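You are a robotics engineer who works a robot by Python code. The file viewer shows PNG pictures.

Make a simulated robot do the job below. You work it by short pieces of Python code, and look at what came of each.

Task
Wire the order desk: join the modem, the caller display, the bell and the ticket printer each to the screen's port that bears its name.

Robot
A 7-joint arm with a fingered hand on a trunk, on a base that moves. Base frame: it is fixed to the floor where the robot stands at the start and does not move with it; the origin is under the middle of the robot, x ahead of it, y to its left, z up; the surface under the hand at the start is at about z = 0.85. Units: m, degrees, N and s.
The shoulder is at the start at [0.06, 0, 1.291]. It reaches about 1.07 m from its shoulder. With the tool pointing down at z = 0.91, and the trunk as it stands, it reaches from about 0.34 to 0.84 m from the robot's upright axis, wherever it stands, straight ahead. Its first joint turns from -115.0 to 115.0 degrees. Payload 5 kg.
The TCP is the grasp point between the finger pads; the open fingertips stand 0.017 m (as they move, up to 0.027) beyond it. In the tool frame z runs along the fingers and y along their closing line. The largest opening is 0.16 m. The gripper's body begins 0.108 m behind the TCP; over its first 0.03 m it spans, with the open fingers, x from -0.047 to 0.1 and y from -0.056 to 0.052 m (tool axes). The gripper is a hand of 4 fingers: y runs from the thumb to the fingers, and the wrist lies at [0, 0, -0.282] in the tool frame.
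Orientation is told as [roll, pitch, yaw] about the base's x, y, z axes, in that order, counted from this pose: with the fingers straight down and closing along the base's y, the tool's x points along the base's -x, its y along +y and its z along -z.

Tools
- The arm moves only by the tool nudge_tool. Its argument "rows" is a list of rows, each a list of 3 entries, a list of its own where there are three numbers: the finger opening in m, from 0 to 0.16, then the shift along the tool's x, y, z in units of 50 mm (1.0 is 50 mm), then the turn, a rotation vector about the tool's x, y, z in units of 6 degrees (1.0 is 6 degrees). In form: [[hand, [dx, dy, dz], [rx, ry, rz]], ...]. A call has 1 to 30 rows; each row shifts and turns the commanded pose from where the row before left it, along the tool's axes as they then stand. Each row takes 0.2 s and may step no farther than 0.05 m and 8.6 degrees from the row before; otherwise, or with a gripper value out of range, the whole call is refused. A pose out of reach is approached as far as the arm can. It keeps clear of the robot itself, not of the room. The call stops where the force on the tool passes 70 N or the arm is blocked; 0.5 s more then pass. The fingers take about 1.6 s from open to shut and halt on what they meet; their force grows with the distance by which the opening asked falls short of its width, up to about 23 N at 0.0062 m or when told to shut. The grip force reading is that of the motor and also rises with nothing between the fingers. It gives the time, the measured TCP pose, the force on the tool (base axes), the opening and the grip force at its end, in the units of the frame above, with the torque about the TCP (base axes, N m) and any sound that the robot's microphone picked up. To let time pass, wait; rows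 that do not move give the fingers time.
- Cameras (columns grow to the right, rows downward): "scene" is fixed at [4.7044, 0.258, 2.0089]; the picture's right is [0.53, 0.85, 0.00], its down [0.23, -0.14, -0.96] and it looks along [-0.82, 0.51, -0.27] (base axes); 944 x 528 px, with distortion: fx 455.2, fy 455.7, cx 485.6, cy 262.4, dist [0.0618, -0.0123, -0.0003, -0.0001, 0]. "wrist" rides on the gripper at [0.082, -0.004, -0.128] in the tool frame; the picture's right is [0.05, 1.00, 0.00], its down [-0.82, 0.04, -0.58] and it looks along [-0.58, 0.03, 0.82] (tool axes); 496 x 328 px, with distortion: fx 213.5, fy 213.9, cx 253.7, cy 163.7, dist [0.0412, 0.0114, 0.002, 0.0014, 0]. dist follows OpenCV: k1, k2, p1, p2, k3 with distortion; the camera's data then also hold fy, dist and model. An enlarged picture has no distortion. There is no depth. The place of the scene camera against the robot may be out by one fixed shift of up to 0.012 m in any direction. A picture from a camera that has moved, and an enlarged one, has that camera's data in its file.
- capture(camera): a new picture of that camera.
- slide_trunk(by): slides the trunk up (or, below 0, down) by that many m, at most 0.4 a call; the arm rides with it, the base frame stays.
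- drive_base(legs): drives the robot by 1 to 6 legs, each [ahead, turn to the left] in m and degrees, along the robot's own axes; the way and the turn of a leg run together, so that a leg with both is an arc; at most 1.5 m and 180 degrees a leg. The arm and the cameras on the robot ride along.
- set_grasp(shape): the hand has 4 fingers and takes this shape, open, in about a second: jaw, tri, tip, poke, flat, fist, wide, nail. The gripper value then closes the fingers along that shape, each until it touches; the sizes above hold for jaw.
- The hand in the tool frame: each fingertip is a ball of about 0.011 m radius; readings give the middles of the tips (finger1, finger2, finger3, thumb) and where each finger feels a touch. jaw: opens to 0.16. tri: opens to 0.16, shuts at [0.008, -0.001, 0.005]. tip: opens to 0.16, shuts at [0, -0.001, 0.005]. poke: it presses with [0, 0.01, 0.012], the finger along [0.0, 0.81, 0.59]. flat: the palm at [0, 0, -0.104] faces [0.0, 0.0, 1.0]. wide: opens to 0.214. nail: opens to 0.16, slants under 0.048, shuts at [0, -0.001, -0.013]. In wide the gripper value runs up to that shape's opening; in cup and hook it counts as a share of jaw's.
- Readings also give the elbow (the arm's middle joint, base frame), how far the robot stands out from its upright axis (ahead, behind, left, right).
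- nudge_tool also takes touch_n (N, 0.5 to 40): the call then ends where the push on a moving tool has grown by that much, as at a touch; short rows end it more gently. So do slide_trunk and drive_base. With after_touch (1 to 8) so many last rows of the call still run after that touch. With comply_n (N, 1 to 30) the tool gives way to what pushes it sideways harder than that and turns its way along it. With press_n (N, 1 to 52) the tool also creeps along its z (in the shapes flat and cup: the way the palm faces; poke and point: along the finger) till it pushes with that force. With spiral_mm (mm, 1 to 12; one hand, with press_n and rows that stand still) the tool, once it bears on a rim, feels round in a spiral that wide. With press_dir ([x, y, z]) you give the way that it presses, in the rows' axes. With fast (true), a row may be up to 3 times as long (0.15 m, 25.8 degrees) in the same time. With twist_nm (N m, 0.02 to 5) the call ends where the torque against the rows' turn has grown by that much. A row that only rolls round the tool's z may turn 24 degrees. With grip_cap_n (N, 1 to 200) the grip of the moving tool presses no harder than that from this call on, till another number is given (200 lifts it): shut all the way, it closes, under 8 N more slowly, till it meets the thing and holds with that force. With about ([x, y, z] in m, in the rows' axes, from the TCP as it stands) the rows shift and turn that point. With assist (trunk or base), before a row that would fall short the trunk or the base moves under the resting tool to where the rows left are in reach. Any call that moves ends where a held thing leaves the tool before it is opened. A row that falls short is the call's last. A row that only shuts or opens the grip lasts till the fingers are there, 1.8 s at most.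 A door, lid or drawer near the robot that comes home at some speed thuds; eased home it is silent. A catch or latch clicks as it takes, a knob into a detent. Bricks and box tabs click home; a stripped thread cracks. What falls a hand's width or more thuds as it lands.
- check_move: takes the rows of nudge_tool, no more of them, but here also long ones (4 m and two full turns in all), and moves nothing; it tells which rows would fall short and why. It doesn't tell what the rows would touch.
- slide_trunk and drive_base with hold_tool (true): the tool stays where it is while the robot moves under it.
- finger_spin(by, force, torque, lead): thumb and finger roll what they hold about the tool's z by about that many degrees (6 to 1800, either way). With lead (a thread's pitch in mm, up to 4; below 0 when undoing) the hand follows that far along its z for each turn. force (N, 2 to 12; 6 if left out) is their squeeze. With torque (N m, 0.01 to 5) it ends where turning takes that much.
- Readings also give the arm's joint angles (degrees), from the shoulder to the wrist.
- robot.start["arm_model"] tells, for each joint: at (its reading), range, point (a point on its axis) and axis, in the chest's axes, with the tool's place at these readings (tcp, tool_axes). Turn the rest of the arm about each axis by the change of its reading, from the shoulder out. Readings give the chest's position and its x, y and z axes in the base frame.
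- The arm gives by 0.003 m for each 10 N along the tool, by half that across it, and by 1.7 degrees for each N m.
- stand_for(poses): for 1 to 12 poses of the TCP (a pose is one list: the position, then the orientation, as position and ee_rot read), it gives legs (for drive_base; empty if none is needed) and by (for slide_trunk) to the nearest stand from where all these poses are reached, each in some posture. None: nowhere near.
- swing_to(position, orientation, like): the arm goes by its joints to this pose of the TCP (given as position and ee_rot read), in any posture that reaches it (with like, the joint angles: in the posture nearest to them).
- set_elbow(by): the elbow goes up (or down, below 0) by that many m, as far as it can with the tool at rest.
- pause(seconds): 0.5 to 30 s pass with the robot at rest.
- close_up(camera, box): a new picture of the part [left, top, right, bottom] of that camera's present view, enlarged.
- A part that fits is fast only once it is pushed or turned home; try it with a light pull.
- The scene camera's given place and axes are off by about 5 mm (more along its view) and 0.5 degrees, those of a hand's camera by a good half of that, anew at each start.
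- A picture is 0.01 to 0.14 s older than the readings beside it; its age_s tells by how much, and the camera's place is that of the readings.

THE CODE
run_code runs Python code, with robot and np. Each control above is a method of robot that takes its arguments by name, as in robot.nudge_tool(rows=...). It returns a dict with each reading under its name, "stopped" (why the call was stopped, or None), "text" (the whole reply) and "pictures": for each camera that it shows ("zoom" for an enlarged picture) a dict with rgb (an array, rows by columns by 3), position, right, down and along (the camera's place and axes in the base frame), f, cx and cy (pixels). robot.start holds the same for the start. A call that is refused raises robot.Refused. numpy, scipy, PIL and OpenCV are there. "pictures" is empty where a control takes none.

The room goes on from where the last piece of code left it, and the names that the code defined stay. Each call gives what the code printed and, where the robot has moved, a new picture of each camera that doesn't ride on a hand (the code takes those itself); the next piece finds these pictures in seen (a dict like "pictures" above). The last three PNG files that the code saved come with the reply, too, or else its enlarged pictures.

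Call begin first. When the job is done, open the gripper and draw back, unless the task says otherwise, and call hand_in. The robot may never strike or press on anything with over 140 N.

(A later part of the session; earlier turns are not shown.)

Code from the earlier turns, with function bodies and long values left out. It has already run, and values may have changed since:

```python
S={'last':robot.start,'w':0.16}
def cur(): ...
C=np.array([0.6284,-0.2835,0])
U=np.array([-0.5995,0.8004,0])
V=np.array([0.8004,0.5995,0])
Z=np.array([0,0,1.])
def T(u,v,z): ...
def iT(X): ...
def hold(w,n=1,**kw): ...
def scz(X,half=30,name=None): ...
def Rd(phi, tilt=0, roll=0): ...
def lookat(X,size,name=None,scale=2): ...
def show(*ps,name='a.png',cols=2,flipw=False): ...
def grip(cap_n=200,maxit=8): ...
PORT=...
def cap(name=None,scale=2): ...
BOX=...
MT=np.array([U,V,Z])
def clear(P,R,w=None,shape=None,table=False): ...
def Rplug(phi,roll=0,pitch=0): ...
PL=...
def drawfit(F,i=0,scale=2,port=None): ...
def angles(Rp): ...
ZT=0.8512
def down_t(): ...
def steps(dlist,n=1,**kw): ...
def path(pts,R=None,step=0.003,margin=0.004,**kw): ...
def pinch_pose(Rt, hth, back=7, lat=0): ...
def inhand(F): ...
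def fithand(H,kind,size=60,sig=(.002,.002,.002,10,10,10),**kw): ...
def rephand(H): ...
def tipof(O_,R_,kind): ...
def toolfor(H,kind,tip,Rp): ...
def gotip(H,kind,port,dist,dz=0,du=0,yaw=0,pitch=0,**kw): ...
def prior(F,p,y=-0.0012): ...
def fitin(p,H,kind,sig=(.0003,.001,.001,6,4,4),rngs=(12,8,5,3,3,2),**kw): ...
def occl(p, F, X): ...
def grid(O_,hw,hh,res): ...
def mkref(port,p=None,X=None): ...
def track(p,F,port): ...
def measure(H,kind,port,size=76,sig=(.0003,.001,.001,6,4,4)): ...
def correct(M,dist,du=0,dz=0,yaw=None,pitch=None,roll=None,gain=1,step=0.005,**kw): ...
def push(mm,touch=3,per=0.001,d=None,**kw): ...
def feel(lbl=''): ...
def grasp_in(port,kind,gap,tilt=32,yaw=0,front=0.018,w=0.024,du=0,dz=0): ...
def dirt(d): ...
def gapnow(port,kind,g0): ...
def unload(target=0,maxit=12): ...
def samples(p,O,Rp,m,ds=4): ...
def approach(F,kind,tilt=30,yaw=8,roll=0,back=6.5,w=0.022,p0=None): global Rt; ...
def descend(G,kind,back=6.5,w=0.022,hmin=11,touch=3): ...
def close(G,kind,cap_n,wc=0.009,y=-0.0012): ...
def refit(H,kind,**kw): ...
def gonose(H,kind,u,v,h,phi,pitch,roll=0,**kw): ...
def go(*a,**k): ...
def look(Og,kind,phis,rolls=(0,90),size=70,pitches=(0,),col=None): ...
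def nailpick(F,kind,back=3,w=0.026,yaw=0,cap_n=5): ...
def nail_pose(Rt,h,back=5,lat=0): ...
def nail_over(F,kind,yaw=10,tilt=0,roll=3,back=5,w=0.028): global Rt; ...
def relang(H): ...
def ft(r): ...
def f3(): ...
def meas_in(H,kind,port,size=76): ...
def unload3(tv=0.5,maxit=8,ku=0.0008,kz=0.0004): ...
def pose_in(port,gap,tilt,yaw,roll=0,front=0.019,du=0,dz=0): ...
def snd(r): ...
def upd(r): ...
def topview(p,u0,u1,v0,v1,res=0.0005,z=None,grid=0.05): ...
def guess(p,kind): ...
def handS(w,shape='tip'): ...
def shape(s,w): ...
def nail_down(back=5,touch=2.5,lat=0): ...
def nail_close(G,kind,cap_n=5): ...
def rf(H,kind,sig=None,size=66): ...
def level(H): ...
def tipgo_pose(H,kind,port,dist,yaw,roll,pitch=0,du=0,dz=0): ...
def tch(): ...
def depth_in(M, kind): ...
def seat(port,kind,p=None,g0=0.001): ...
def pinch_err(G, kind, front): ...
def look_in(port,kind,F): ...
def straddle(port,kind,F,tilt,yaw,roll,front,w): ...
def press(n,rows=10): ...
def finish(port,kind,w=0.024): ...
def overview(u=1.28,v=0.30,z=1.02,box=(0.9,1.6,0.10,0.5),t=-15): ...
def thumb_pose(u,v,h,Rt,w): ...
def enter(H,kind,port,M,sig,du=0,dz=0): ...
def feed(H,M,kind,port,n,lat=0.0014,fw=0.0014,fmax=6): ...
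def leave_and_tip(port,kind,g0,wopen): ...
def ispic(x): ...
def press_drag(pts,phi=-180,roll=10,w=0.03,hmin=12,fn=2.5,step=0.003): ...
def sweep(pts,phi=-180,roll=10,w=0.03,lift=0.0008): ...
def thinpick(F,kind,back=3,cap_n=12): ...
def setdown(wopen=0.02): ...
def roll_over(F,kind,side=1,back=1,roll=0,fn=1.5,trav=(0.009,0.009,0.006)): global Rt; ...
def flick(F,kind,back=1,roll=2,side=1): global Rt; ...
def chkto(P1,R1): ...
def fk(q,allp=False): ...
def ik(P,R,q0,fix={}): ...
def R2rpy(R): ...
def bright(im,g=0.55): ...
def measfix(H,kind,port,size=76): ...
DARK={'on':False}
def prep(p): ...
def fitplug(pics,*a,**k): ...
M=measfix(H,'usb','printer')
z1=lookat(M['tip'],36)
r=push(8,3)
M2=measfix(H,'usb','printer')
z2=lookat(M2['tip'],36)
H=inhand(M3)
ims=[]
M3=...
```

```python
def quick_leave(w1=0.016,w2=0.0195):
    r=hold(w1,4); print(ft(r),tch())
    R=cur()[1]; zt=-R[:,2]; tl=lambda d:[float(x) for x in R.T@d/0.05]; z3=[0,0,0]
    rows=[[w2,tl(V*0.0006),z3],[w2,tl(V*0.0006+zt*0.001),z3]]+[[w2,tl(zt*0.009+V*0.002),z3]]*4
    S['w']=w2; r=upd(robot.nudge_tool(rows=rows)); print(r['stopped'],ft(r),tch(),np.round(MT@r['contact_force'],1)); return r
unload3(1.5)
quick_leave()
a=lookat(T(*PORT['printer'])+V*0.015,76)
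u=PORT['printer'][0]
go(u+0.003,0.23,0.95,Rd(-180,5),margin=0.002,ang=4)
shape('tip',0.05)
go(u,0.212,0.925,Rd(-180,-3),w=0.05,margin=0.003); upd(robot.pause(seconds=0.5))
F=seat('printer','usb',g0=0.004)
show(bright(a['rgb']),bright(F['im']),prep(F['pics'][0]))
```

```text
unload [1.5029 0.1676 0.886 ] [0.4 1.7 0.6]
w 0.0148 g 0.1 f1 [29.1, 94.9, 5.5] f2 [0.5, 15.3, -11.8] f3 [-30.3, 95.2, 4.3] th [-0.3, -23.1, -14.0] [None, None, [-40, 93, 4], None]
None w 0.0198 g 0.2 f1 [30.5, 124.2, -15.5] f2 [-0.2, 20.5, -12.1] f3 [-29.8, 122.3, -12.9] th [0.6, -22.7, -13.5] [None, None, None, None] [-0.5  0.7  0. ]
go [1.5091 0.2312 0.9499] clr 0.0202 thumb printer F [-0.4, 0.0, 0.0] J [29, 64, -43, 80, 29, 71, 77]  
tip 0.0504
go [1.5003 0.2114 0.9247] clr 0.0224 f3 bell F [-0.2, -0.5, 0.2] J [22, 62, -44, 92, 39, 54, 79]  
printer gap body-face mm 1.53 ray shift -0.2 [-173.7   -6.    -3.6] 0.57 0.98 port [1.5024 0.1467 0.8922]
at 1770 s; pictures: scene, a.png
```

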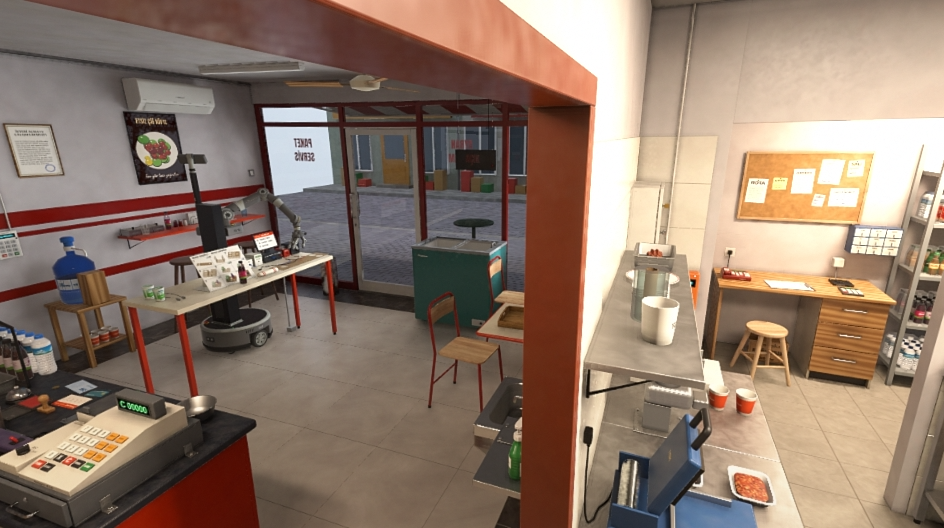

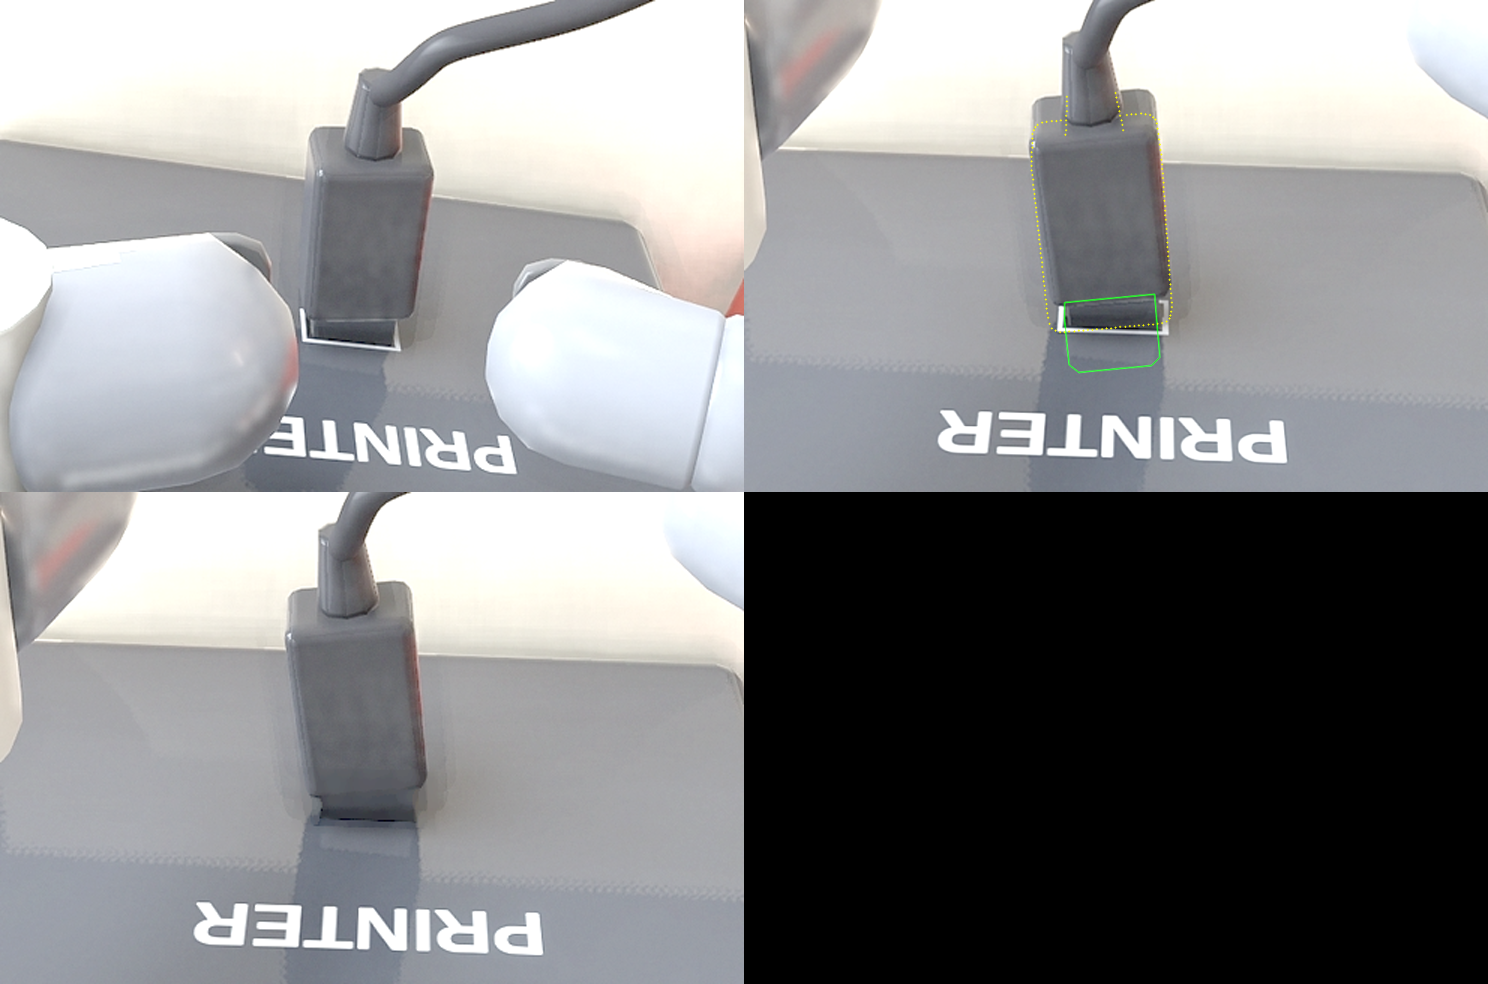

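```python
def seat(port,kind,p=None,g0=0.001,gs=None):
    m=PL[kind]; p=p or lookat(T(*PORT[port])+V*(0.011+g0/2)+Z*0.003,64); S['notongue']=True
    gs=gs or ((g0-0.0015,g0,g0+0.0015,g0+0.003) if g0>0.002 else (-0.001,0.0005,0.002,0.004))
    try:
        Fs=[fitplug([p],T(*PORT[port])+V*(m['L']/2+g)+U*du,Rplug(-180+yw),kind,sig=(.003,.001,.0008,0.5 if kind=='red' else 3,3,4),rngs=(8,6,4,3,2,2)) for g in gs for du,yw in((0,0),(0.0015,5),(-0.0015,-5))]
        print(sorted([round(f['score'],2) for f in Fs])[::-1]); F=max(Fs,key=lambda f:f['score']); F['im']=drawfit(F)
    finally: S['notongue']=False
    X,s_=track(p,F,port); w=F['O']-p['position']; w/=np.linalg.norm(w); a=F['R'][:,0]; t,l=np.linalg.lstsq(np.c_[w,a],X-F['O'],rcond=None)[0]
    F['gap']=l-m['L']/2; F['X']=X; F['Oc']=F['O']+w*t
    print(port,'gap body-face mm %.2f'%((l-m['L']/2)*1000),'ray shift %.1f'%(t*1000),angles(F['R']),'%.2f %.2f'%(F['score'],s_),'port',iT(X)); return F
F=seat('printer','usb',g0=0.0045)
DARK['on']=False; F2=seat('printer','usb',g0=0.0045); DARK['on']=True
show(bright(F['im']),bright(F2['im']))
```

```text
[np.float32(0.76), np.float32(0.76), np.float32(0.76), np.float32(0.76), np.float32(0.76), np.float32(0.76), np.float32(0.76), np.float32(0.52), np.float32(0.38), np.float32(0.25), np.float32(0.23), np.float32(0.23)]
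printer gap body-face mm 6.09 ray shift -2.8 [-173.3   -1.4   -3.9] 0.76 0.98 port [1.5024 0.1467 0.8922]
[np.float32(0.71), np.float32(0.71), np.float32(0.71), np.float32(0.71), np.float32(0.71), np.float32(0.71), np.float32(0.7), np.float32(0.53), np.float32(0.36), np.float32(0.21), np.float32(0.19), np.float32(0.19)]
printer gap body-face mm 5.72 ray shift -2.8 [-172.9   -3.1   -1.8] 0.71 0.98 port [1.5024 0.1467 0.8922]
at 1770 s; pictures: a.png
```

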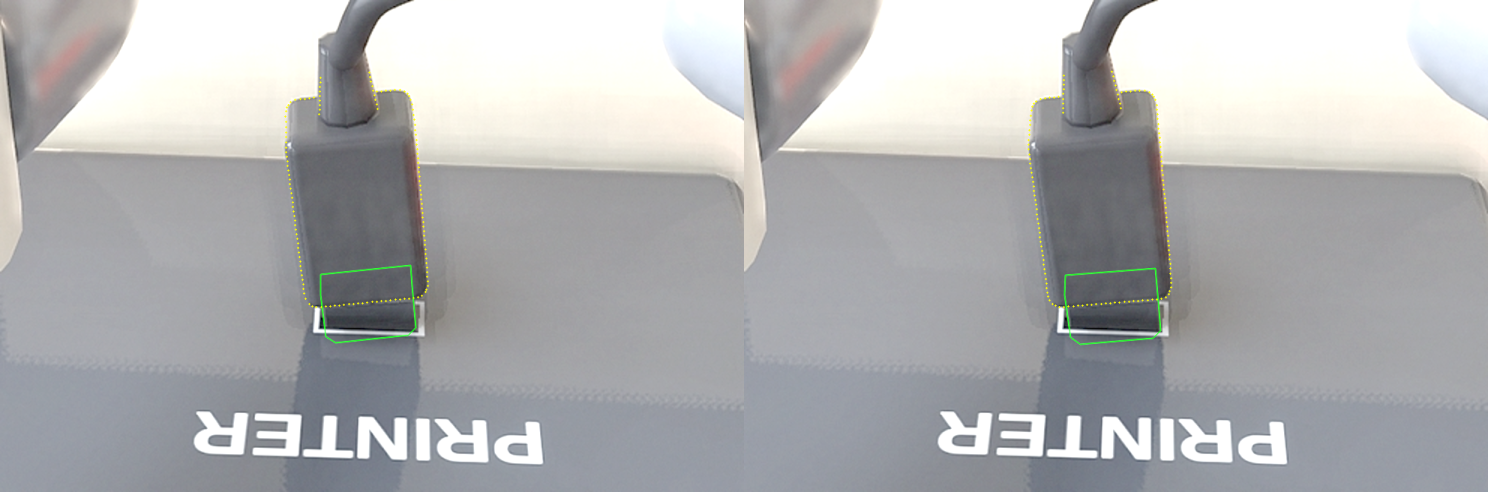

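```python
def homeclr(port,tilt,yaw,roll,front,w=0.010,loaded=True):
    Rt=Rd(-180+yaw,tilt,roll); P=T(PORT[port][0],0.1483,0.891)+V*front-Rt@np.array([0,-0.001,0.005]); S['loaded']=loaded
    o=[(float(c[0]),c[1],c[2]) for c in clear(P,Rt,w,'tip',table=True)[:4]]; S['loaded']=False; return o
for tilt in(35,42,50):
    for yaw in(4,7,10):
        print(tilt,yaw,homeclr('sP',tilt,yaw,0,0.0195),'| open',homeclr('sP',tilt,yaw,0,0.0195,0.022,False)[:2])
print('printer',homeclr('printer',42,7,0,0.0195+0.005),homeclr('printer',42,7,0,0.0195+0.005,0.026,False))
print('printer home',homeclr('printer',42,7,0,0.0195),homeclr('printer',42,7,0,0.0195,0.026,False))
print('sC',homeclr('sC',42,7,0,0.0195),homeclr('sC',42,7,0,0.0195,0.022,False))
print('caller',homeclr('caller',42,7,0,0.0195),homeclr('caller',42,7,0,0.0195,0.026,False))
```

```text
35 4 [(-0.0089, 'f3', 'sbase'), (-0.0011, 'thumb', 'plug_sB'), (0.0043, 'f2', 'plug_sM'), (0.0136, 'f1', 'table')] | open [(-0.0042, 'thumb', 'plug_sB'), (0.0007, 'f2', 'plug_sM')]
35 7 [(-0.0037, 'f3', 'sbase'), (-0.0014, 'thumb', 'plug_sB'), (0.005, 'f2', 'plug_sM'), (0.0136, 'f1', 'table')] | open [(-0.0044, 'thumb', 'plug_sB'), (0.0015, 'f2', 'plug_sM')]
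35 10 [(-0.0016, 'thumb', 'plug_sB'), (0.0015, 'f3', 'sbase'), (0.0059, 'f2', 'plug_sM'), (0.0136, 'f1', 'table')] | open [(-0.0045, 'thumb', 'plug_sB'), (0.0026, 'f2', 'plug_sM')]
42 4 [(-0.0065, 'f3', 'sbase'), (-0.0019, 'thumb', 'plug_sB'), (0.0041, 'f2', 'plug_sM'), (0.0107, 'f1', 'table')] | open [(-0.0053, 'thumb', 'plug_sB'), (0.0004, 'f2', 'plug_sM')]
42 7 [(-0.0023, 'thumb', 'plug_sB'), (-0.0013, 'f3', 'sbase'), (0.005, 'f2', 'plug_sM'), (0.0107, 'f1', 'table')] | open [(-0.0055, 'thumb', 'plug_sB'), (0.0015, 'f2', 'plug_sM')]
42 10 [(-0.0026, 'thumb', 'plug_sB'), (0.0039, 'f3', 'sbase'), (0.0061, 'f2', 'plug_sM'), (0.0107, 'f1', 'table')] | open [(-0.0057, 'thumb', 'plug_sB'), (0.0028, 'f2', 'plug_sM')]
50 4 [(-0.0034, 'f3', 'sbase'), (-0.0029, 'thumb', 'plug_sB'), (0.004, 'f2', 'plug_sM'), (0.0077, 'f1', 'table')] | open [(-0.0065, 'thumb', 'plug_sB'), (0.0002, 'f2', 'plug_sM')]
50 7 [(-0.004, 'thumb', 'plug_sB'), (0.0017, 'f3', 'sbase'), (0.0051, 'f2', 'plug_sM'), (0.0077, 'f1', 'table')] | open [(-0.0069, 'thumb', 'plug_sB'), (0.0016, 'f2', 'plug_sM')]
50 10 [(-0.0047, 'thumb', 'plug_sB'), (0.0064, 'f2', 'plug_sM'), (0.0069, 'f3', 'sbase'), (0.0077, 'f1', 'table')] | open [(-0.0072, 'thumb', 'plug_sB'), (0.0031, 'f2', 'plug_sM')]
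printer [(0.0037, 'f3', 'bell'), (0.0098, 'thumb', 'printer'), (0.0107, 'f1', 'table'), (0.0148, 'f2', 'printer')] [(0.0089, 'thumb', 'printer'), (0.0157, 'f2', 'printer'), (0.0173, 'f3', 'plug_bell'), (0.024, 'f1', 'table')]
printer home [(-0.0013, 'f3', 'bell'), (0.0048, 'thumb', 'printer'), (0.0098, 'f2', 'printer'), (0.0107, 'f1', 'table')] [(0.0039, 'thumb', 'printer'), (0.0107, 'f2', 'printer'), (0.0142, 'f3', 'bell'), (0.024, 'f1', 'table')]
sC [(-0.0038, 'thumb', 'plug_sM'), (-0.0013, 'f3', 'caller'), (0.0098, 'f2', 'sbase'), (0.0107, 'f1', 'table')] [(-0.0067, 'thumb', 'plug_sM'), (0.0104, 'f2', 'sbase'), (0.0142, 'f3', 'caller'), (0.024, 'f1', 'table')]
caller [(-0.0013, 'f3', 'modem'), (0.0048, 'thumb', 'caller'), (0.0098, 'f2', 'caller'), (0.0107, 'f1', 'table')] [(0.0039, 'thumb', 'caller'), (0.0107, 'f2', 'caller'), (0.0142, 'f3', 'modem'), (0.0239, 'f1', 'plug_modem')]
at 1770 s; pictures: none, as the robot has not moved
```

```python
S['loaded']=True; hs=handS(0.013,'tip'); S['loaded']=False
print(np.round(hs['thumb'],4)[::2].tolist()); print(np.round(hs['f2'],4)[::2].tolist())
def clr2(port,tilt,yaw,roll,front,w,loaded=True,dz=0,du=0):
    Rt=Rd(-180+yaw,tilt,roll); P=T(PORT[port][0]+du,0.1483,0.891+dz)+V*front-Rt@np.array([0,-0.001,0.005]); S['loaded']=loaded; hs=handS(w,'tip'); S['loaded']=False
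    out={}
    for k,s_ in hs.items():
        X=(s_[:,:3]@Rt.T+P-C)@MT.T; r=s_[:,3]
        for nm,b in BOX.items():
            if nm in('plug_sB','plug_bell'):
                u0=(b[0]+b[1])/2; d=1
                for v0,v1,rad in((0.148,0.1745,0.006),(0.1745,0.1835,0.0038)):
                    d=np.minimum(d,np.hypot(np.maximum(np.hypot(X[:,0]-u0,X[:,2]-0.891)-rad,0),np.maximum(np.maximum(X[:,1]-v1,v0-X[:,1]),0)))
            else:
                b=np.array(b,float)
                if nm.startswith('plug_'): b[3]=0.174
                d=np.linalg.norm(np.maximum(np.maximum(b[0::2]-X,X-b[1::2]),0),axis=1)
            out[k+'-'+nm]=(d-r).min()
        out[k+'-table']=(X[:,2]-r-ZT).min()
    return sorted((round(float(v)*1000,1),k) for k,v in out.items())
res=[]
for tilt in(25,30,35,42,50):
    for yaw in(4,7,10,13):
        for roll in(0,-3,-6):
            a=clr2('sP',tilt,yaw,roll,0.0195,0.013); b=clr2('sP',tilt,yaw,roll,0.0195,0.019,False); res.append((min(a[0][0],b[0][0]+1.5),tilt,yaw,roll,a[:3],b[:1]))
for r_ in sorted(res,reverse=True)[:14]: print(r_)
print([r_ for r_ in res if r_[1:4]==(42,7,0)])
```

```text
[[0.0, -0.0195, 0.004, 0.013], [0.0, -0.034, -0.012, 0.0143], [0.0, -0.0492, -0.0317, 0.0157], [0.0, -0.0653, -0.055, 0.017], [0.0, -0.0484, -0.095, 0.0177]]
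[[0.0, 0.0175, 0.006, 0.011], [0.0, 0.028, -0.0113, 0.0117], [0.0, 0.0367, -0.0317, 0.0123], [0.0, 0.0436, -0.055, 0.013], [0.0, 0.0345, -0.0917, 0.013]]
(2.7, 30, 13, -6, [(2.7, 'thumb-sbase'), (4.6, 'f1-table'), (4.7, 'thumb-plug_sB')], [(2.0, 'thumb-sbase')])
(2.6, 30, 13, -3, [(2.6, 'thumb-sbase'), (2.9, 'thumb-plug_sB'), (5.5, 'f3-sbase')], [(1.3, 'thumb-plug_sB')])
(2.6, 25, 13, -3, [(2.6, 'thumb-sbase'), (3.6, 'thumb-plug_sB'), (4.2, 'f3-sbase')], [(1.9, 'thumb-sbase')])
(2.6, 25, 13, -6, [(2.6, 'thumb-sbase'), (4.2, 'f3-sbase'), (5.1, 'f2-plug_sM')], [(1.9, 'thumb-sbase')])
(2.4, 35, 13, -6, [(2.4, 'f1-table'), (2.7, 'thumb-sbase'), (3.9, 'thumb-plug_sB')], [(2.1, 'thumb-sbase')])
(2.0, 35, 13, -3, [(2.1, 'thumb-plug_sB'), (2.7, 'thumb-sbase'), (6.9, 'f3-sbase')], [(0.5, 'thumb-plug_sB')])
(1.7, 35, 10, -3, [(1.7, 'f3-sbase'), (2.3, 'thumb-plug_sB'), (3.7, 'thumb-sbase')], [(0.6, 'thumb-plug_sB')])
(1.7, 35, 10, -6, [(1.7, 'f3-sbase'), (2.4, 'f1-table'), (3.7, 'thumb-sbase')], [(2.5, 'thumb-plug_sB')])
(1.6, 25, 13, 0, [(1.8, 'thumb-plug_sB'), (2.6, 'thumb-sbase'), (4.0, 'f3-sbase')], [(0.1, 'thumb-plug_sB')])
(0.9, 42, 10, -3, [(1.1, 'thumb-plug_sB'), (3.8, 'thumb-sbase'), (4.0, 'f3-sbase')], [(-0.6, 'thumb-plug_sB')])
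(0.9, 30, 13, 0, [(1.2, 'thumb-plug_sB'), (2.6, 'thumb-sbase'), (5.3, 'f3-sbase')], [(-0.6, 'thumb-plug_sB')])
(0.7, 42, 13, -3, [(0.9, 'thumb-plug_sB'), (2.8, 'thumb-sbase'), (4.4, 'f1-table')], [(-0.8, 'thumb-plug_sB')])
(0.3, 30, 10, -6, [(0.3, 'f3-sbase'), (3.6, 'thumb-sbase'), (4.4, 'f2-plug_sM')], [(2.5, 'f2-plug_sM')])
(0.2, 30, 10, -3, [(0.2, 'f3-sbase'), (3.0, 'thumb-plug_sB'), (3.6, 'thumb-sbase')], [(1.4, 'thumb-plug_sB')])
[(-1.3, 42, 7, 0, [(-1.3, 'f3-sbase'), (-0.3, 'thumb-plug_sB'), (4.7, 'thumb-sbase')], [(-2.2, 'thumb-plug_sB')])]
at 1770 s; pictures: none, as the robot has not moved
```

```python
F['gap']=0.0058
G=straddle('printer','usb',F,tilt=35,yaw=13,roll=-3.5,front=0.0195,w=0.028)
print(tch(),ft(S['last']))
G=look_in('printer','usb',G); print(np.round(MT@pinch_err(G,'usb',0.0195)*1000,1))
show(bright(G['im']),cap())
```

```text
home clearance [(0.0014, 'thumb', 'printer'), (0.0038, 'f3', 'plug_bell'), (0.0082, 'f1', 'table')]
go [1.5015 0.1839 0.9286] clr 0.0109 thumb printer F [0.3, 0.0, 0.2] J [45, 78, -30, 50, 3, 114, 56]  
go [1.5056 0.175  0.9069] clr 0.0075 thumb printer F [0.4, -0.6, 0.6] J [45, 79, -29, 51, 5, 112, 57]  
plug [1.5045 0.1653 0.8906] [-172.4   -2.8   -1.4] 0.48 0.96 ray -1.9 port [1.5023 0.1467 0.8913]
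move [ -0.9  -0.2 -13.1]
plug [1.5045 0.1653 0.8896] [-172.5   -2.    -1.3] 0.51 0.94 ray -1.5 port [1.5023 0.1467 0.8906]
rest [ 0.4 -1.7 -0.4] [None, None, None, None]
[None, None, None, None] w 0.0274 g 0.0 f1 [29.8, 124.0, -13.5] f2 [0.1, 23.6, 5.7] f3 [-30.4, 125.1, -15.5] th [-0.4, -27.1, 3.7]
plug [1.5042 0.1653 0.8901] [-172.5   -2.1   -1.5] 0.50 0.95 ray -1.9 port [1.502  0.1467 0.891 ]
[0.8 0.4 0.3]
at 1777 s; pictures: scene, a.png
```

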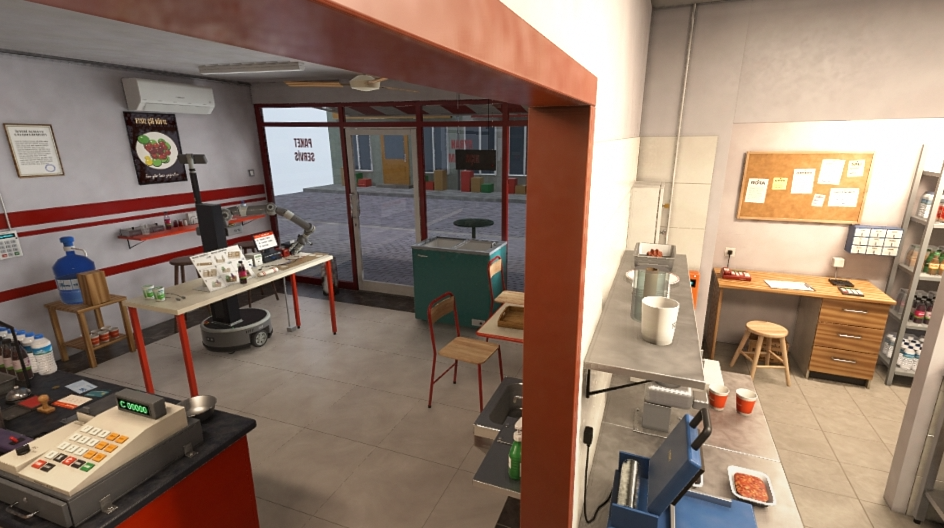

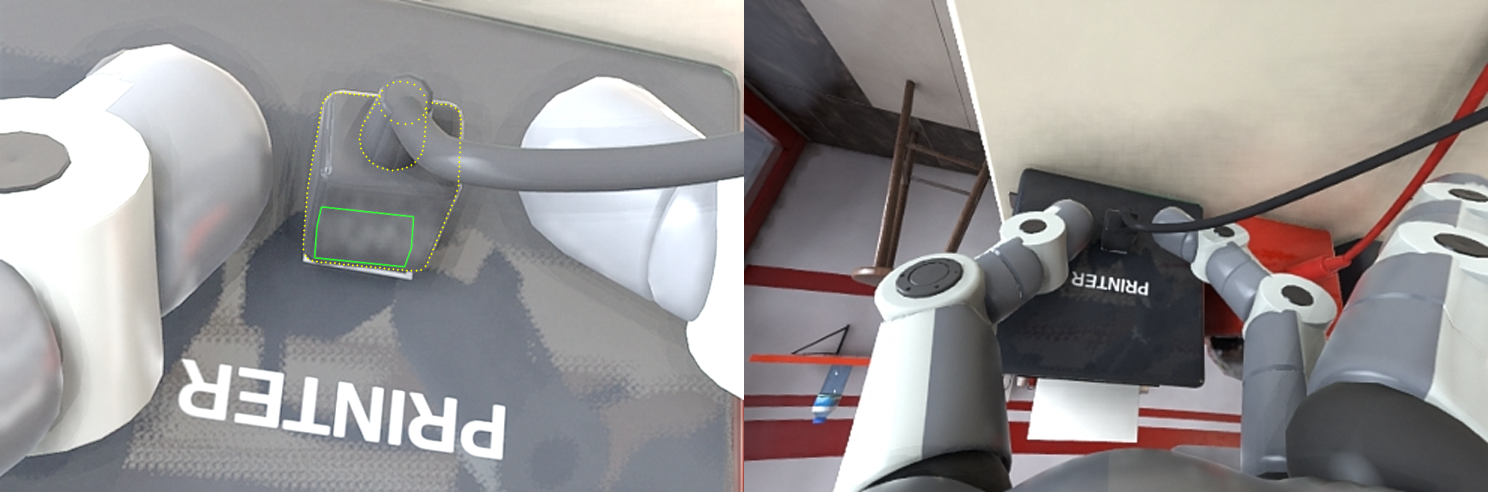

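```python
steps([U*0.0004]*2); hold(0.02,3)
r=grip(200); print(np.round(MT@r['contact_force'],1))
unload3(0)
G2=look_in('printer','usb',G); P,R=cur(); H=(R.T@(G2['Oc']-P),R.T@G2['R']); print(np.round(H[0]*1000,1),relang(H))
r=steps([V*0.0015]*8); print(np.round(MT@r['contact_force'],1),tch(),r['width'])
r=steps([V*0.005+Z*0.002]*8); print(tch(),r['width'])
show(bright(G2['im']),cap())
```

```text
grip 0.0111 22.7 [[0.0303, 0.0975, 0.0032], [0.0004, 0.0156, 0.0054], [-0.0301, 0.099, 0.0042], [0.0004, -0.0174, 0.004]] [None, [0.0008, 0.0067, 0.0046], None, [-0.0011, -0.0091, 0.0037]]
[ 1.3 -1.4  0. ]
unload [1.5048 0.1734 0.8936] [-1.1  0.2 -0.1]
plug [1.504  0.1653 0.8907] [-172.    -2.1   -0.7] 0.48 0.91 ray 0.7 port [1.5015 0.1467 0.8913]
[-5.1 -0.7  7.1] [ 4.8 32.7 -2.2]
[ 0.3 -0.6  0.4] [None, [1, 8, 5], None, [0, -10, 4]] 0.0111
[None, [1, 8, 6], None, [-2, -8, 4]] 0.0111
at 1787 s; pictures: scene, a.png
```

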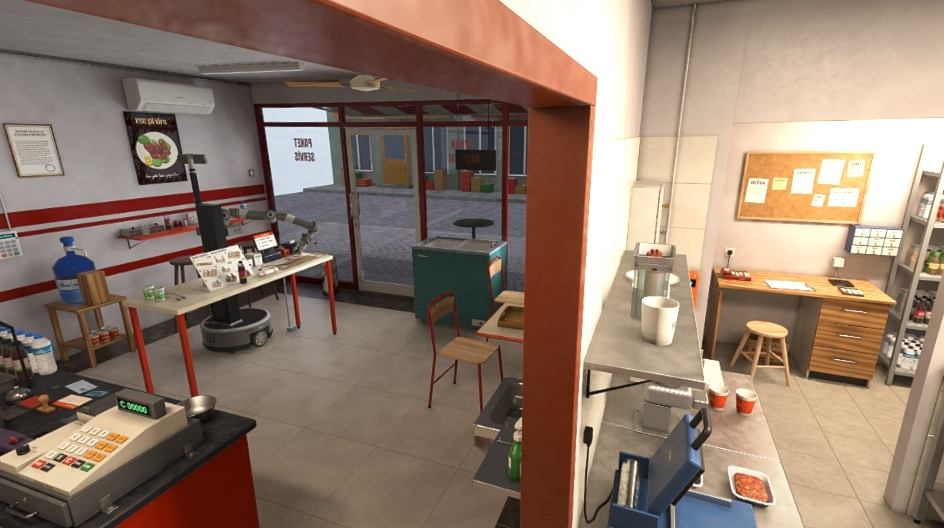

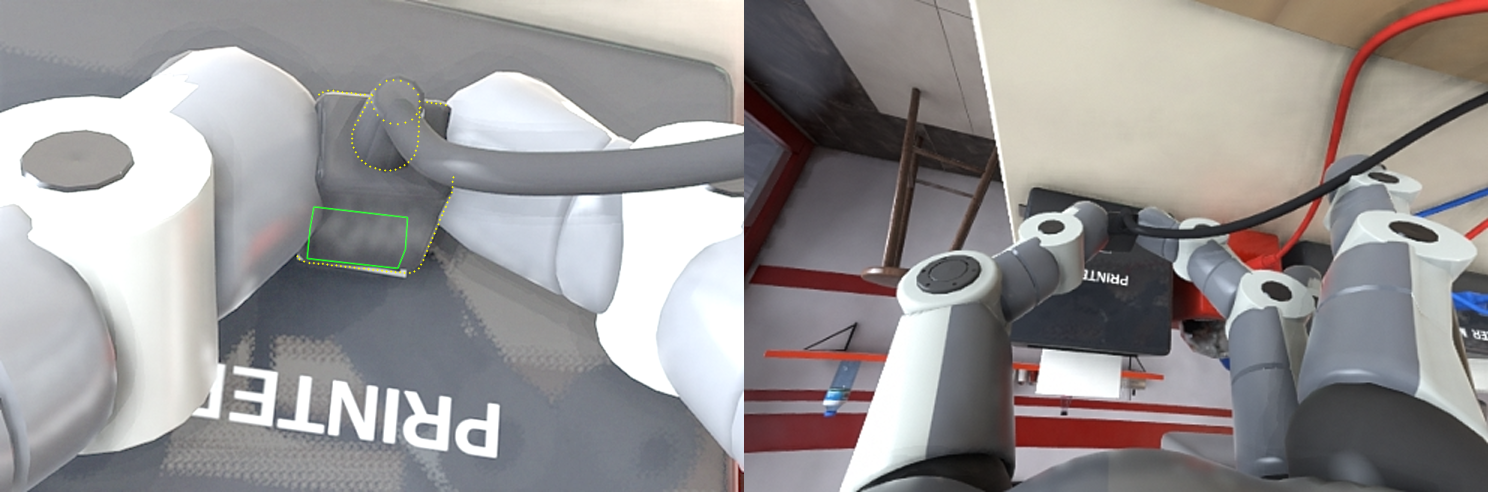

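```python
H_port=H
go(1.50,0.27,0.925,Rd(-167,8,-2),step=0.008,ang=3,margin=0.003)
DARK['on']=False
A=rf(H,'usb',sig=(.0007,.001,.0007,4,4,4),size=60); print(np.round(H_port[0]*1000,1),relang(H_port))
print('tip',np.round(tipof(*H_port,'usb')*1000,1),np.round(tipof(*inhand(A),'usb')*1000,1))
show(bright(drawfit(A)),cap())
```

```text
go [1.5008 0.2711 0.9242] clr 0.0421 f3 plug_bell F [-1.3, 0.6, -0.2] J [40, 68, -34, 67, 20, 75, 66]  
inhand [-5.3 -0.8  7.3] [ 4.8 32.9  1.1] 0.65 w 0.0112 g 23.2
[-5.1 -0.7  7.1] [ 4.8 32.7 -2.2]
tip [-23.3  -2.5  18.9] [-23.5  -2.6  19.1]
at 1790 s; pictures: scene, a.png
```

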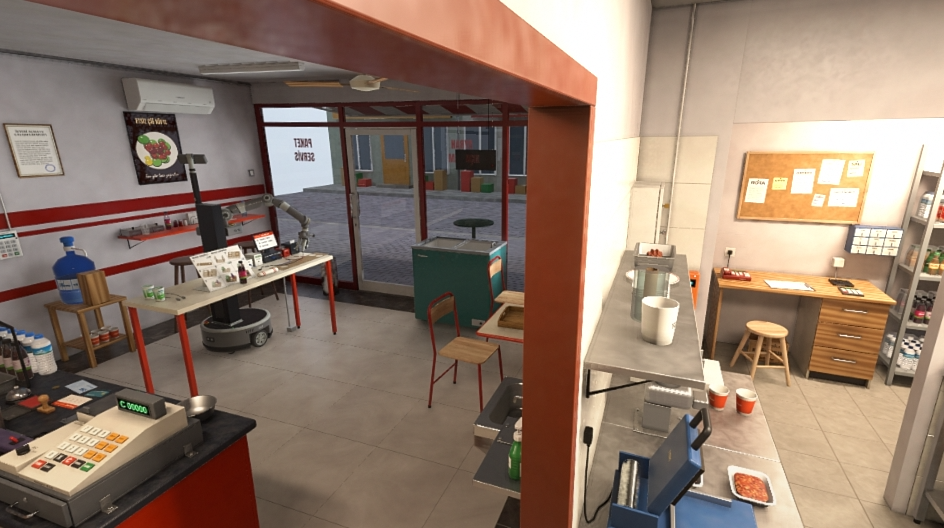

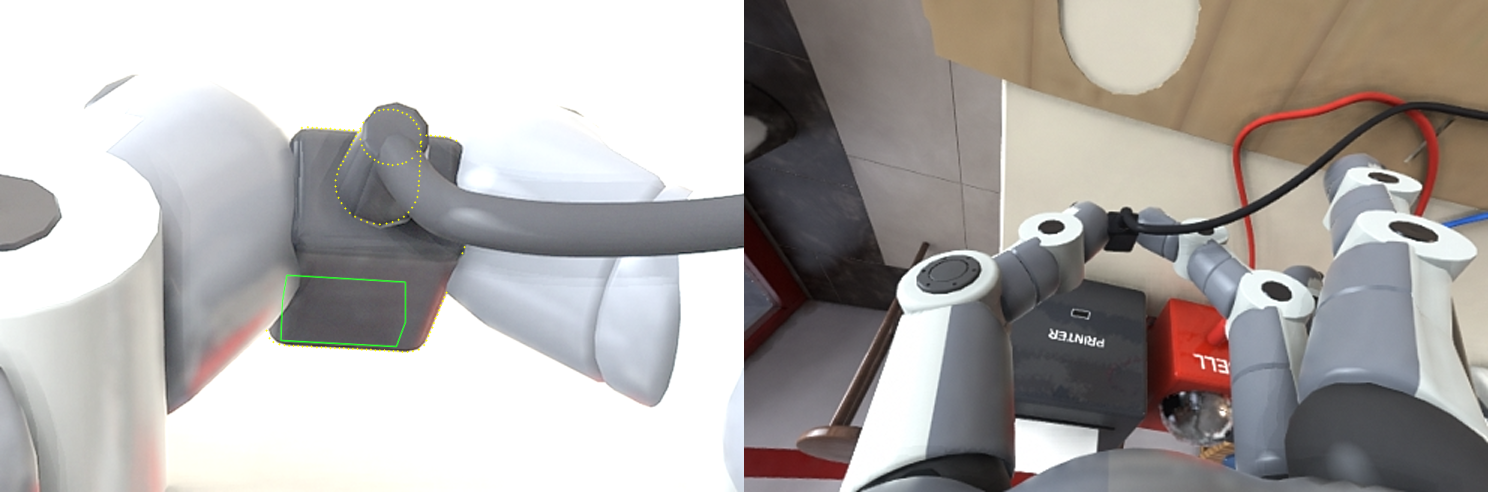

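```python
H=inhand(A)
go(1.47,0.34,0.98,Rd(-170,20,0),step=0.01,ang=3,margin=0.003)
go(1.25,0.36,0.98,step=0.012,margin=0.003); a=cap()
PORT['sP']=[PORT['sP'][0],0.1470,0.8908]
Pq,Rq=tipgo_pose(H,'usb','sP',0.045,3,0,dz=0.02)
go(*iT(Pq),Rq,step=0.008,ang=3,margin=0.003); print(tch())
M=measfix(H,'usb','sP',100)
show(a,cap(),bright(M['im']),scz(T(1.25,0.22,0.9),14))
```

```text
go [1.4723 0.3357 0.977 ] clr 0.0859 f3 plug_bell F [0.2, 0.0, -0.4] J [60, 89, -37, 11, -3, 126, 59]  SHORT 0.0057 0.7
go [1.2488 0.3608 0.9819] clr 0.1593 f3 plug_bell F [0.2, -0.6, -0.2] J [65, 71, -36, 52, 1, 102, 45]  
go [1.2469 0.2211 0.9125] clr 0.035 thumb plug_sB F [-0.8, -0.8, -0.1] J [58, 70, -34, 74, 3, 95, 46]  
[None, [0, 9, 6], None, [-2, -9, 4]]
port [1.2455 0.147  0.891 ] 0.89 | tip-port du,dv,dz mm [-0.47 43.87 17.96] | plug [-176.9    0.2    0. ] 0.45 F [ 0.3 -0.1  0.2] w 0.0112
at 1802 s; pictures: scene, a.png
```

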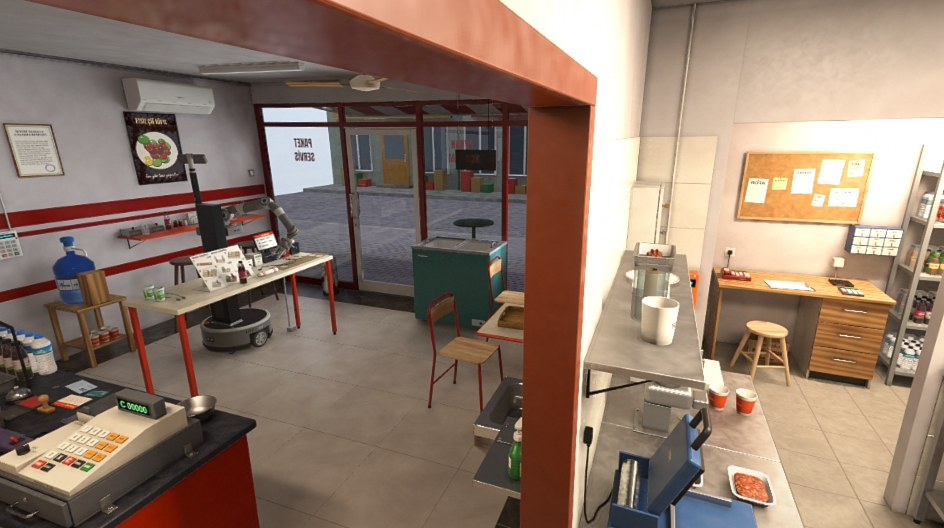

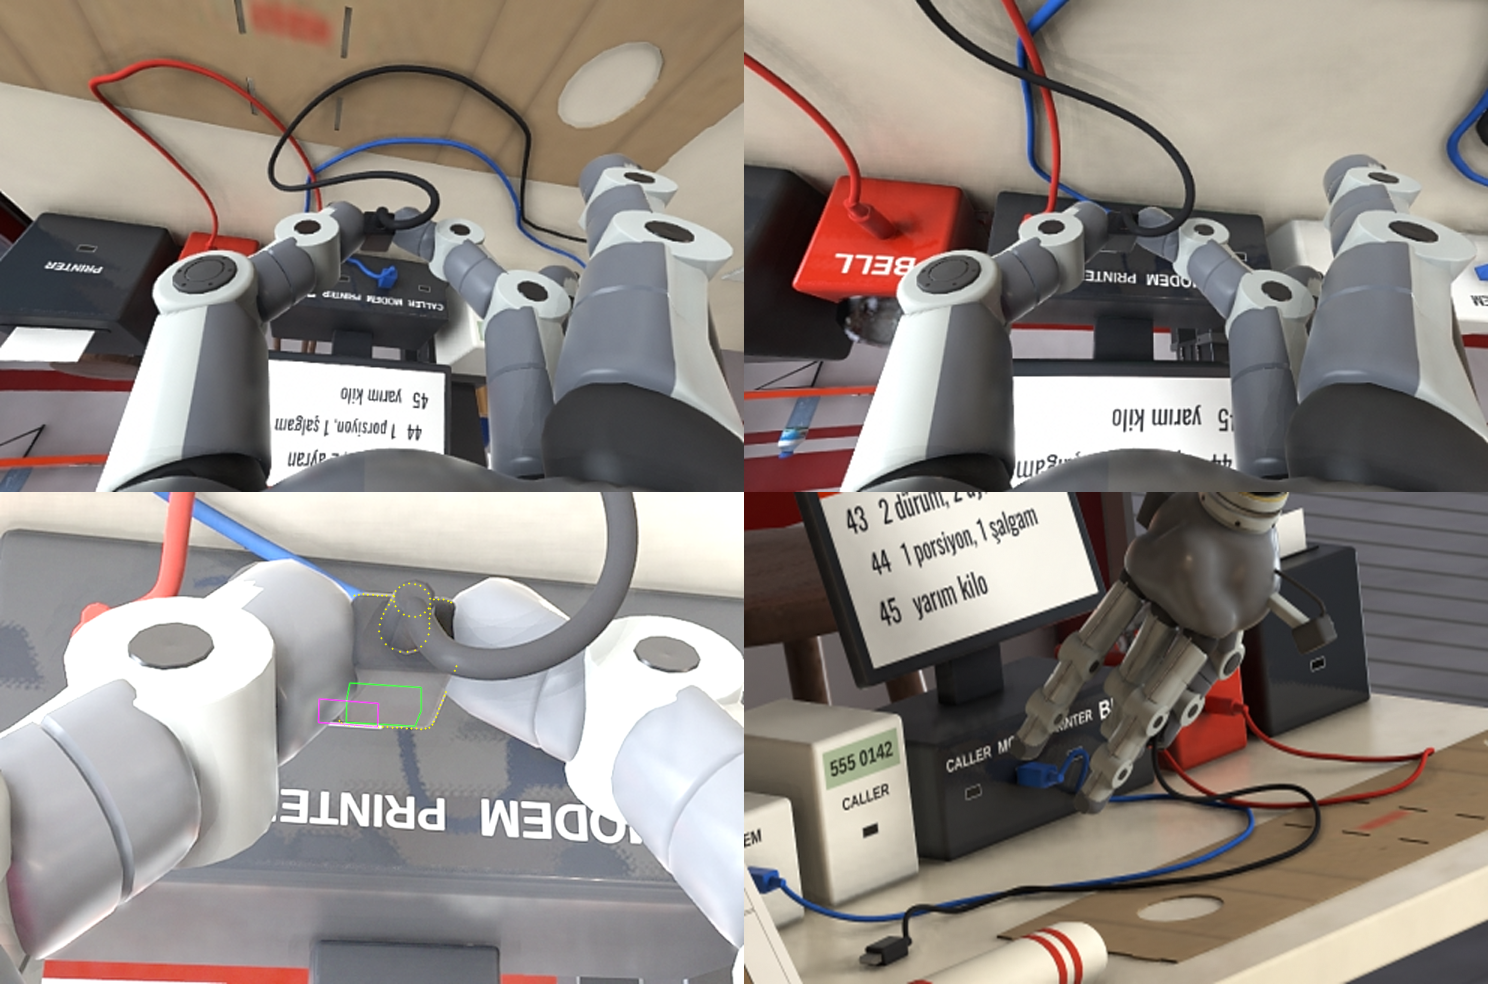

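```python
Pq,Rq=tipgo_pose(H,'usb','sP',0.008,3,0,dz=0.02); go(*iT(Pq),Rq,step=0.005,margin=0.002)
Pq,Rq=tipgo_pose(H,'usb','sP',0.007,3,0,dz=0.0); go(*iT(Pq),Rq,step=0.003,margin=0.0,touch_n=3); print(tch())
M=measfix(H,'usb','sP',80)
DARK.update(on=True,port='sP'); M3=meas_in(H,'usb','sP')
show(bright(M['im']),bright(M3['im']),cap(),scz(T(1.24,0.17,0.89),7))
```

```text
go [1.2473 0.1846 0.9143] clr 0.0115 f3 sbase F [0.0, 1.0, -0.3] J [55, 67, -34, 83, 6, 90, 47]  
Traceback (most recent call last):
  File "code246", line 2, in <module>
    Pq,Rq=tipgo_pose(H,'usb','sP',0.007,3,0,dz=0.0); go(*iT(Pq),Rq,step=0.003,margin=0.0,touch_n=3); print(tch())
                                                     ~~^^^^^^^^^^^^^^^^^^^^^^^^^^^^^^^^^^^^^^^^^^^^
  File "code82", line 4, in go
    r=_go(*a,**k)
  File "code33", line 60, in go
    if c[0]<margin: raise Exception('too close %s'%(c,))
                    ^^^^^^^^^^^^^^^^^^^^^^^^^^^^^^^^^^^^
Exception: too close (np.float64(-0.0013), 'thumb', 'plug_sB')
at 1804 s; pictures: scene
```

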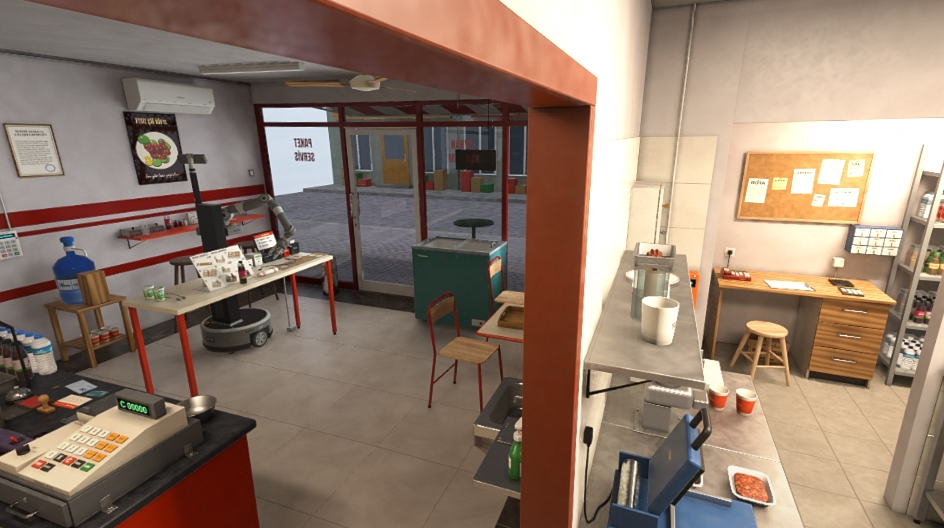

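```python
Pq,Rq=tipgo_pose(H,'usb','sP',0.007,3,-2,dz=0.0); go(*iT(Pq),Rq,step=0.002,margin=-0.002,touch_n=2.5); print(tch())
M=measfix(H,'usb','sP',80)
DARK.update(on=True,port='sP'); M3=meas_in(H,'usb','sP')
show(bright(M['im']),bright(M3['im']),cap(),scz(T(1.24,0.17,0.89),7))
```

```text
go [1.2474 0.1844 0.8942] clr -0.0003 thumb plug_sB F [-0.6, 2.0, 0.1] J [56, 68, -33, 83, 8, 88, 46]  
[None, [-1, 7, 5], None, [0, -9, 3]]
port [1.2448 0.147  0.8914] 0.92 | tip-port du,dv,dz mm [ 0.9   6.1  -0.05] | plug [-177.     0.1   -2. ] 0.37 F [ 1.  -0.5 -0.3] w 0.0112
tip-port [1.4 6.  1. ] 0.92 plug [-178.9   -1.9   -2.5] 0.44 inhand [-5.6 -0.7  7.1] [ 6.6 31.1  1.7] F [ 1.1  0.5 -0.1] w 0.0112
at 1808 s; pictures: scene, a.png
```

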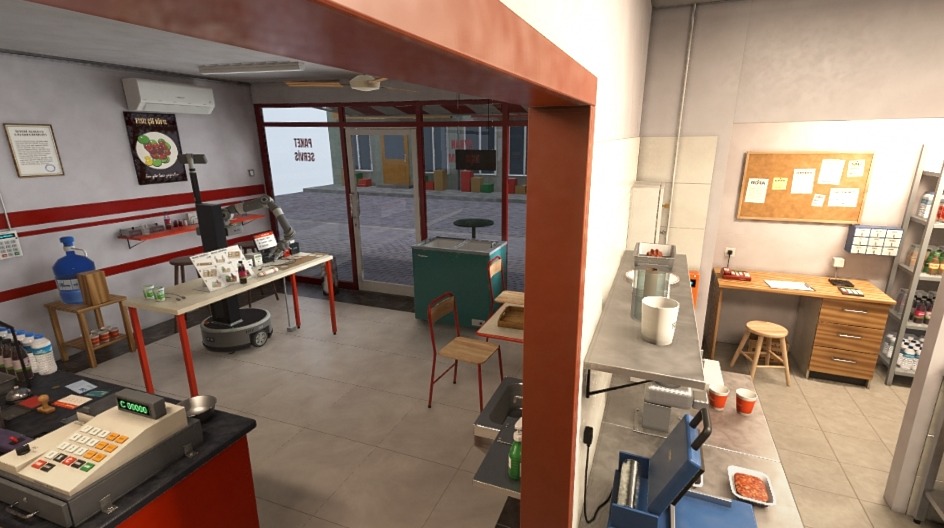

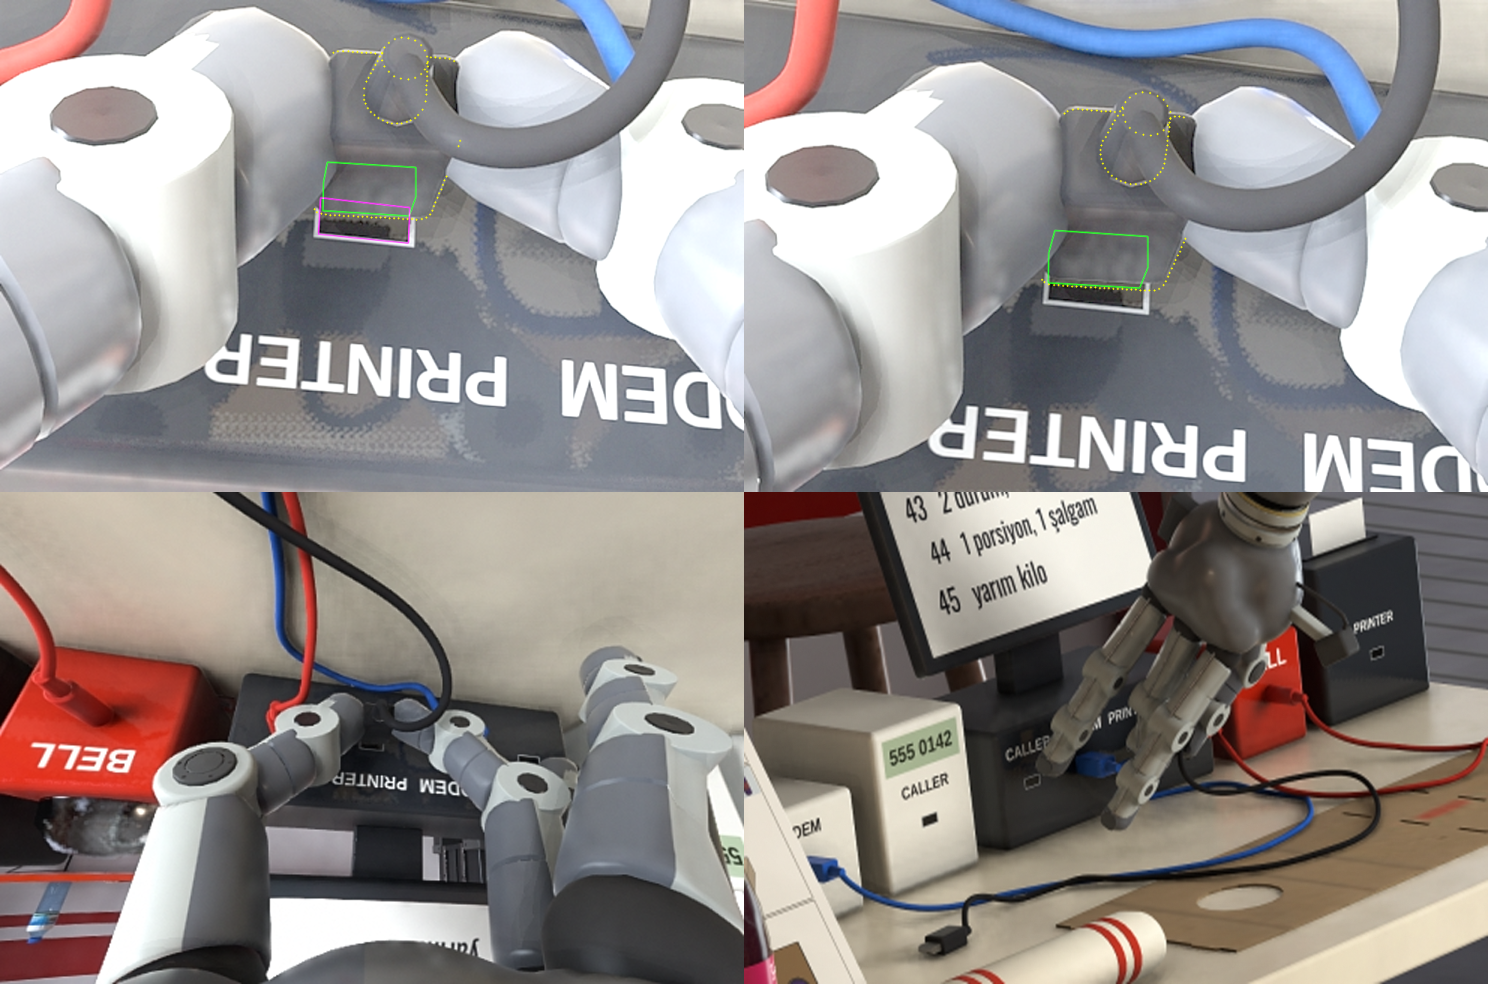

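```python
correct(M,0.002,touch_n=3,step=0.002); M=measfix(H,'usb','sP',80)
if np.hypot(M['e'][0],M['e'][2])>0.0006:
    correct(M,0.0015,step=0.002); M=measfix(H,'usb','sP',80)
r=push(8,4); print(tch(),np.round(r['ft_torque'],2),f3())
M2=measfix(H,'usb','sP',80); M3=meas_in(H,'usb','sP')
show(bright(M['im']),bright(M2['im']),bright(M3['im']),bright(lookat(M2['tip'],50)['rgb']))
```

```text
port [1.2455 0.147  0.8907] 0.89 | tip-port du,dv,dz mm [0.18 3.37 0.14] | plug [-176.9   -0.    -2. ] 0.51 F [ 1.7 -0.3  0.2] w 0.0112
push [ 0.1 -3.  -0.1] F [0.1 0.5 0. ] stopped in row 8: the force on the tool  | sound: []
[None, [0, 8, 5], None, [0, -8, 3]] [0.   0.01 0.01] f3 uvz [1.1456 0.1635 0.9053] tool [-30.1  99.    4.2] touch [None, [-0.0005, 0.0075, 0.0052], None, [0.0001, -0.0083, 0.0031]]
port [1.2451 0.147  0.8904] 0.87 | tip-port du,dv,dz mm [ 0.47 -1.25  0.54] | plug [-177.     0.    -1.9] 0.41 F [-0.3  0.2 -0.3] w 0.0113
tip-port [-0.1 -1.1  1. ] 0.86 plug [-176.3   -1.1    0.3] 0.52 inhand [-5.2 -0.6  7.2] [ 4.  31.6 -1.1] F [ 0.1  0.3 -0.4] w 0.0113
at 1812 s; pictures: scene, a.png
```

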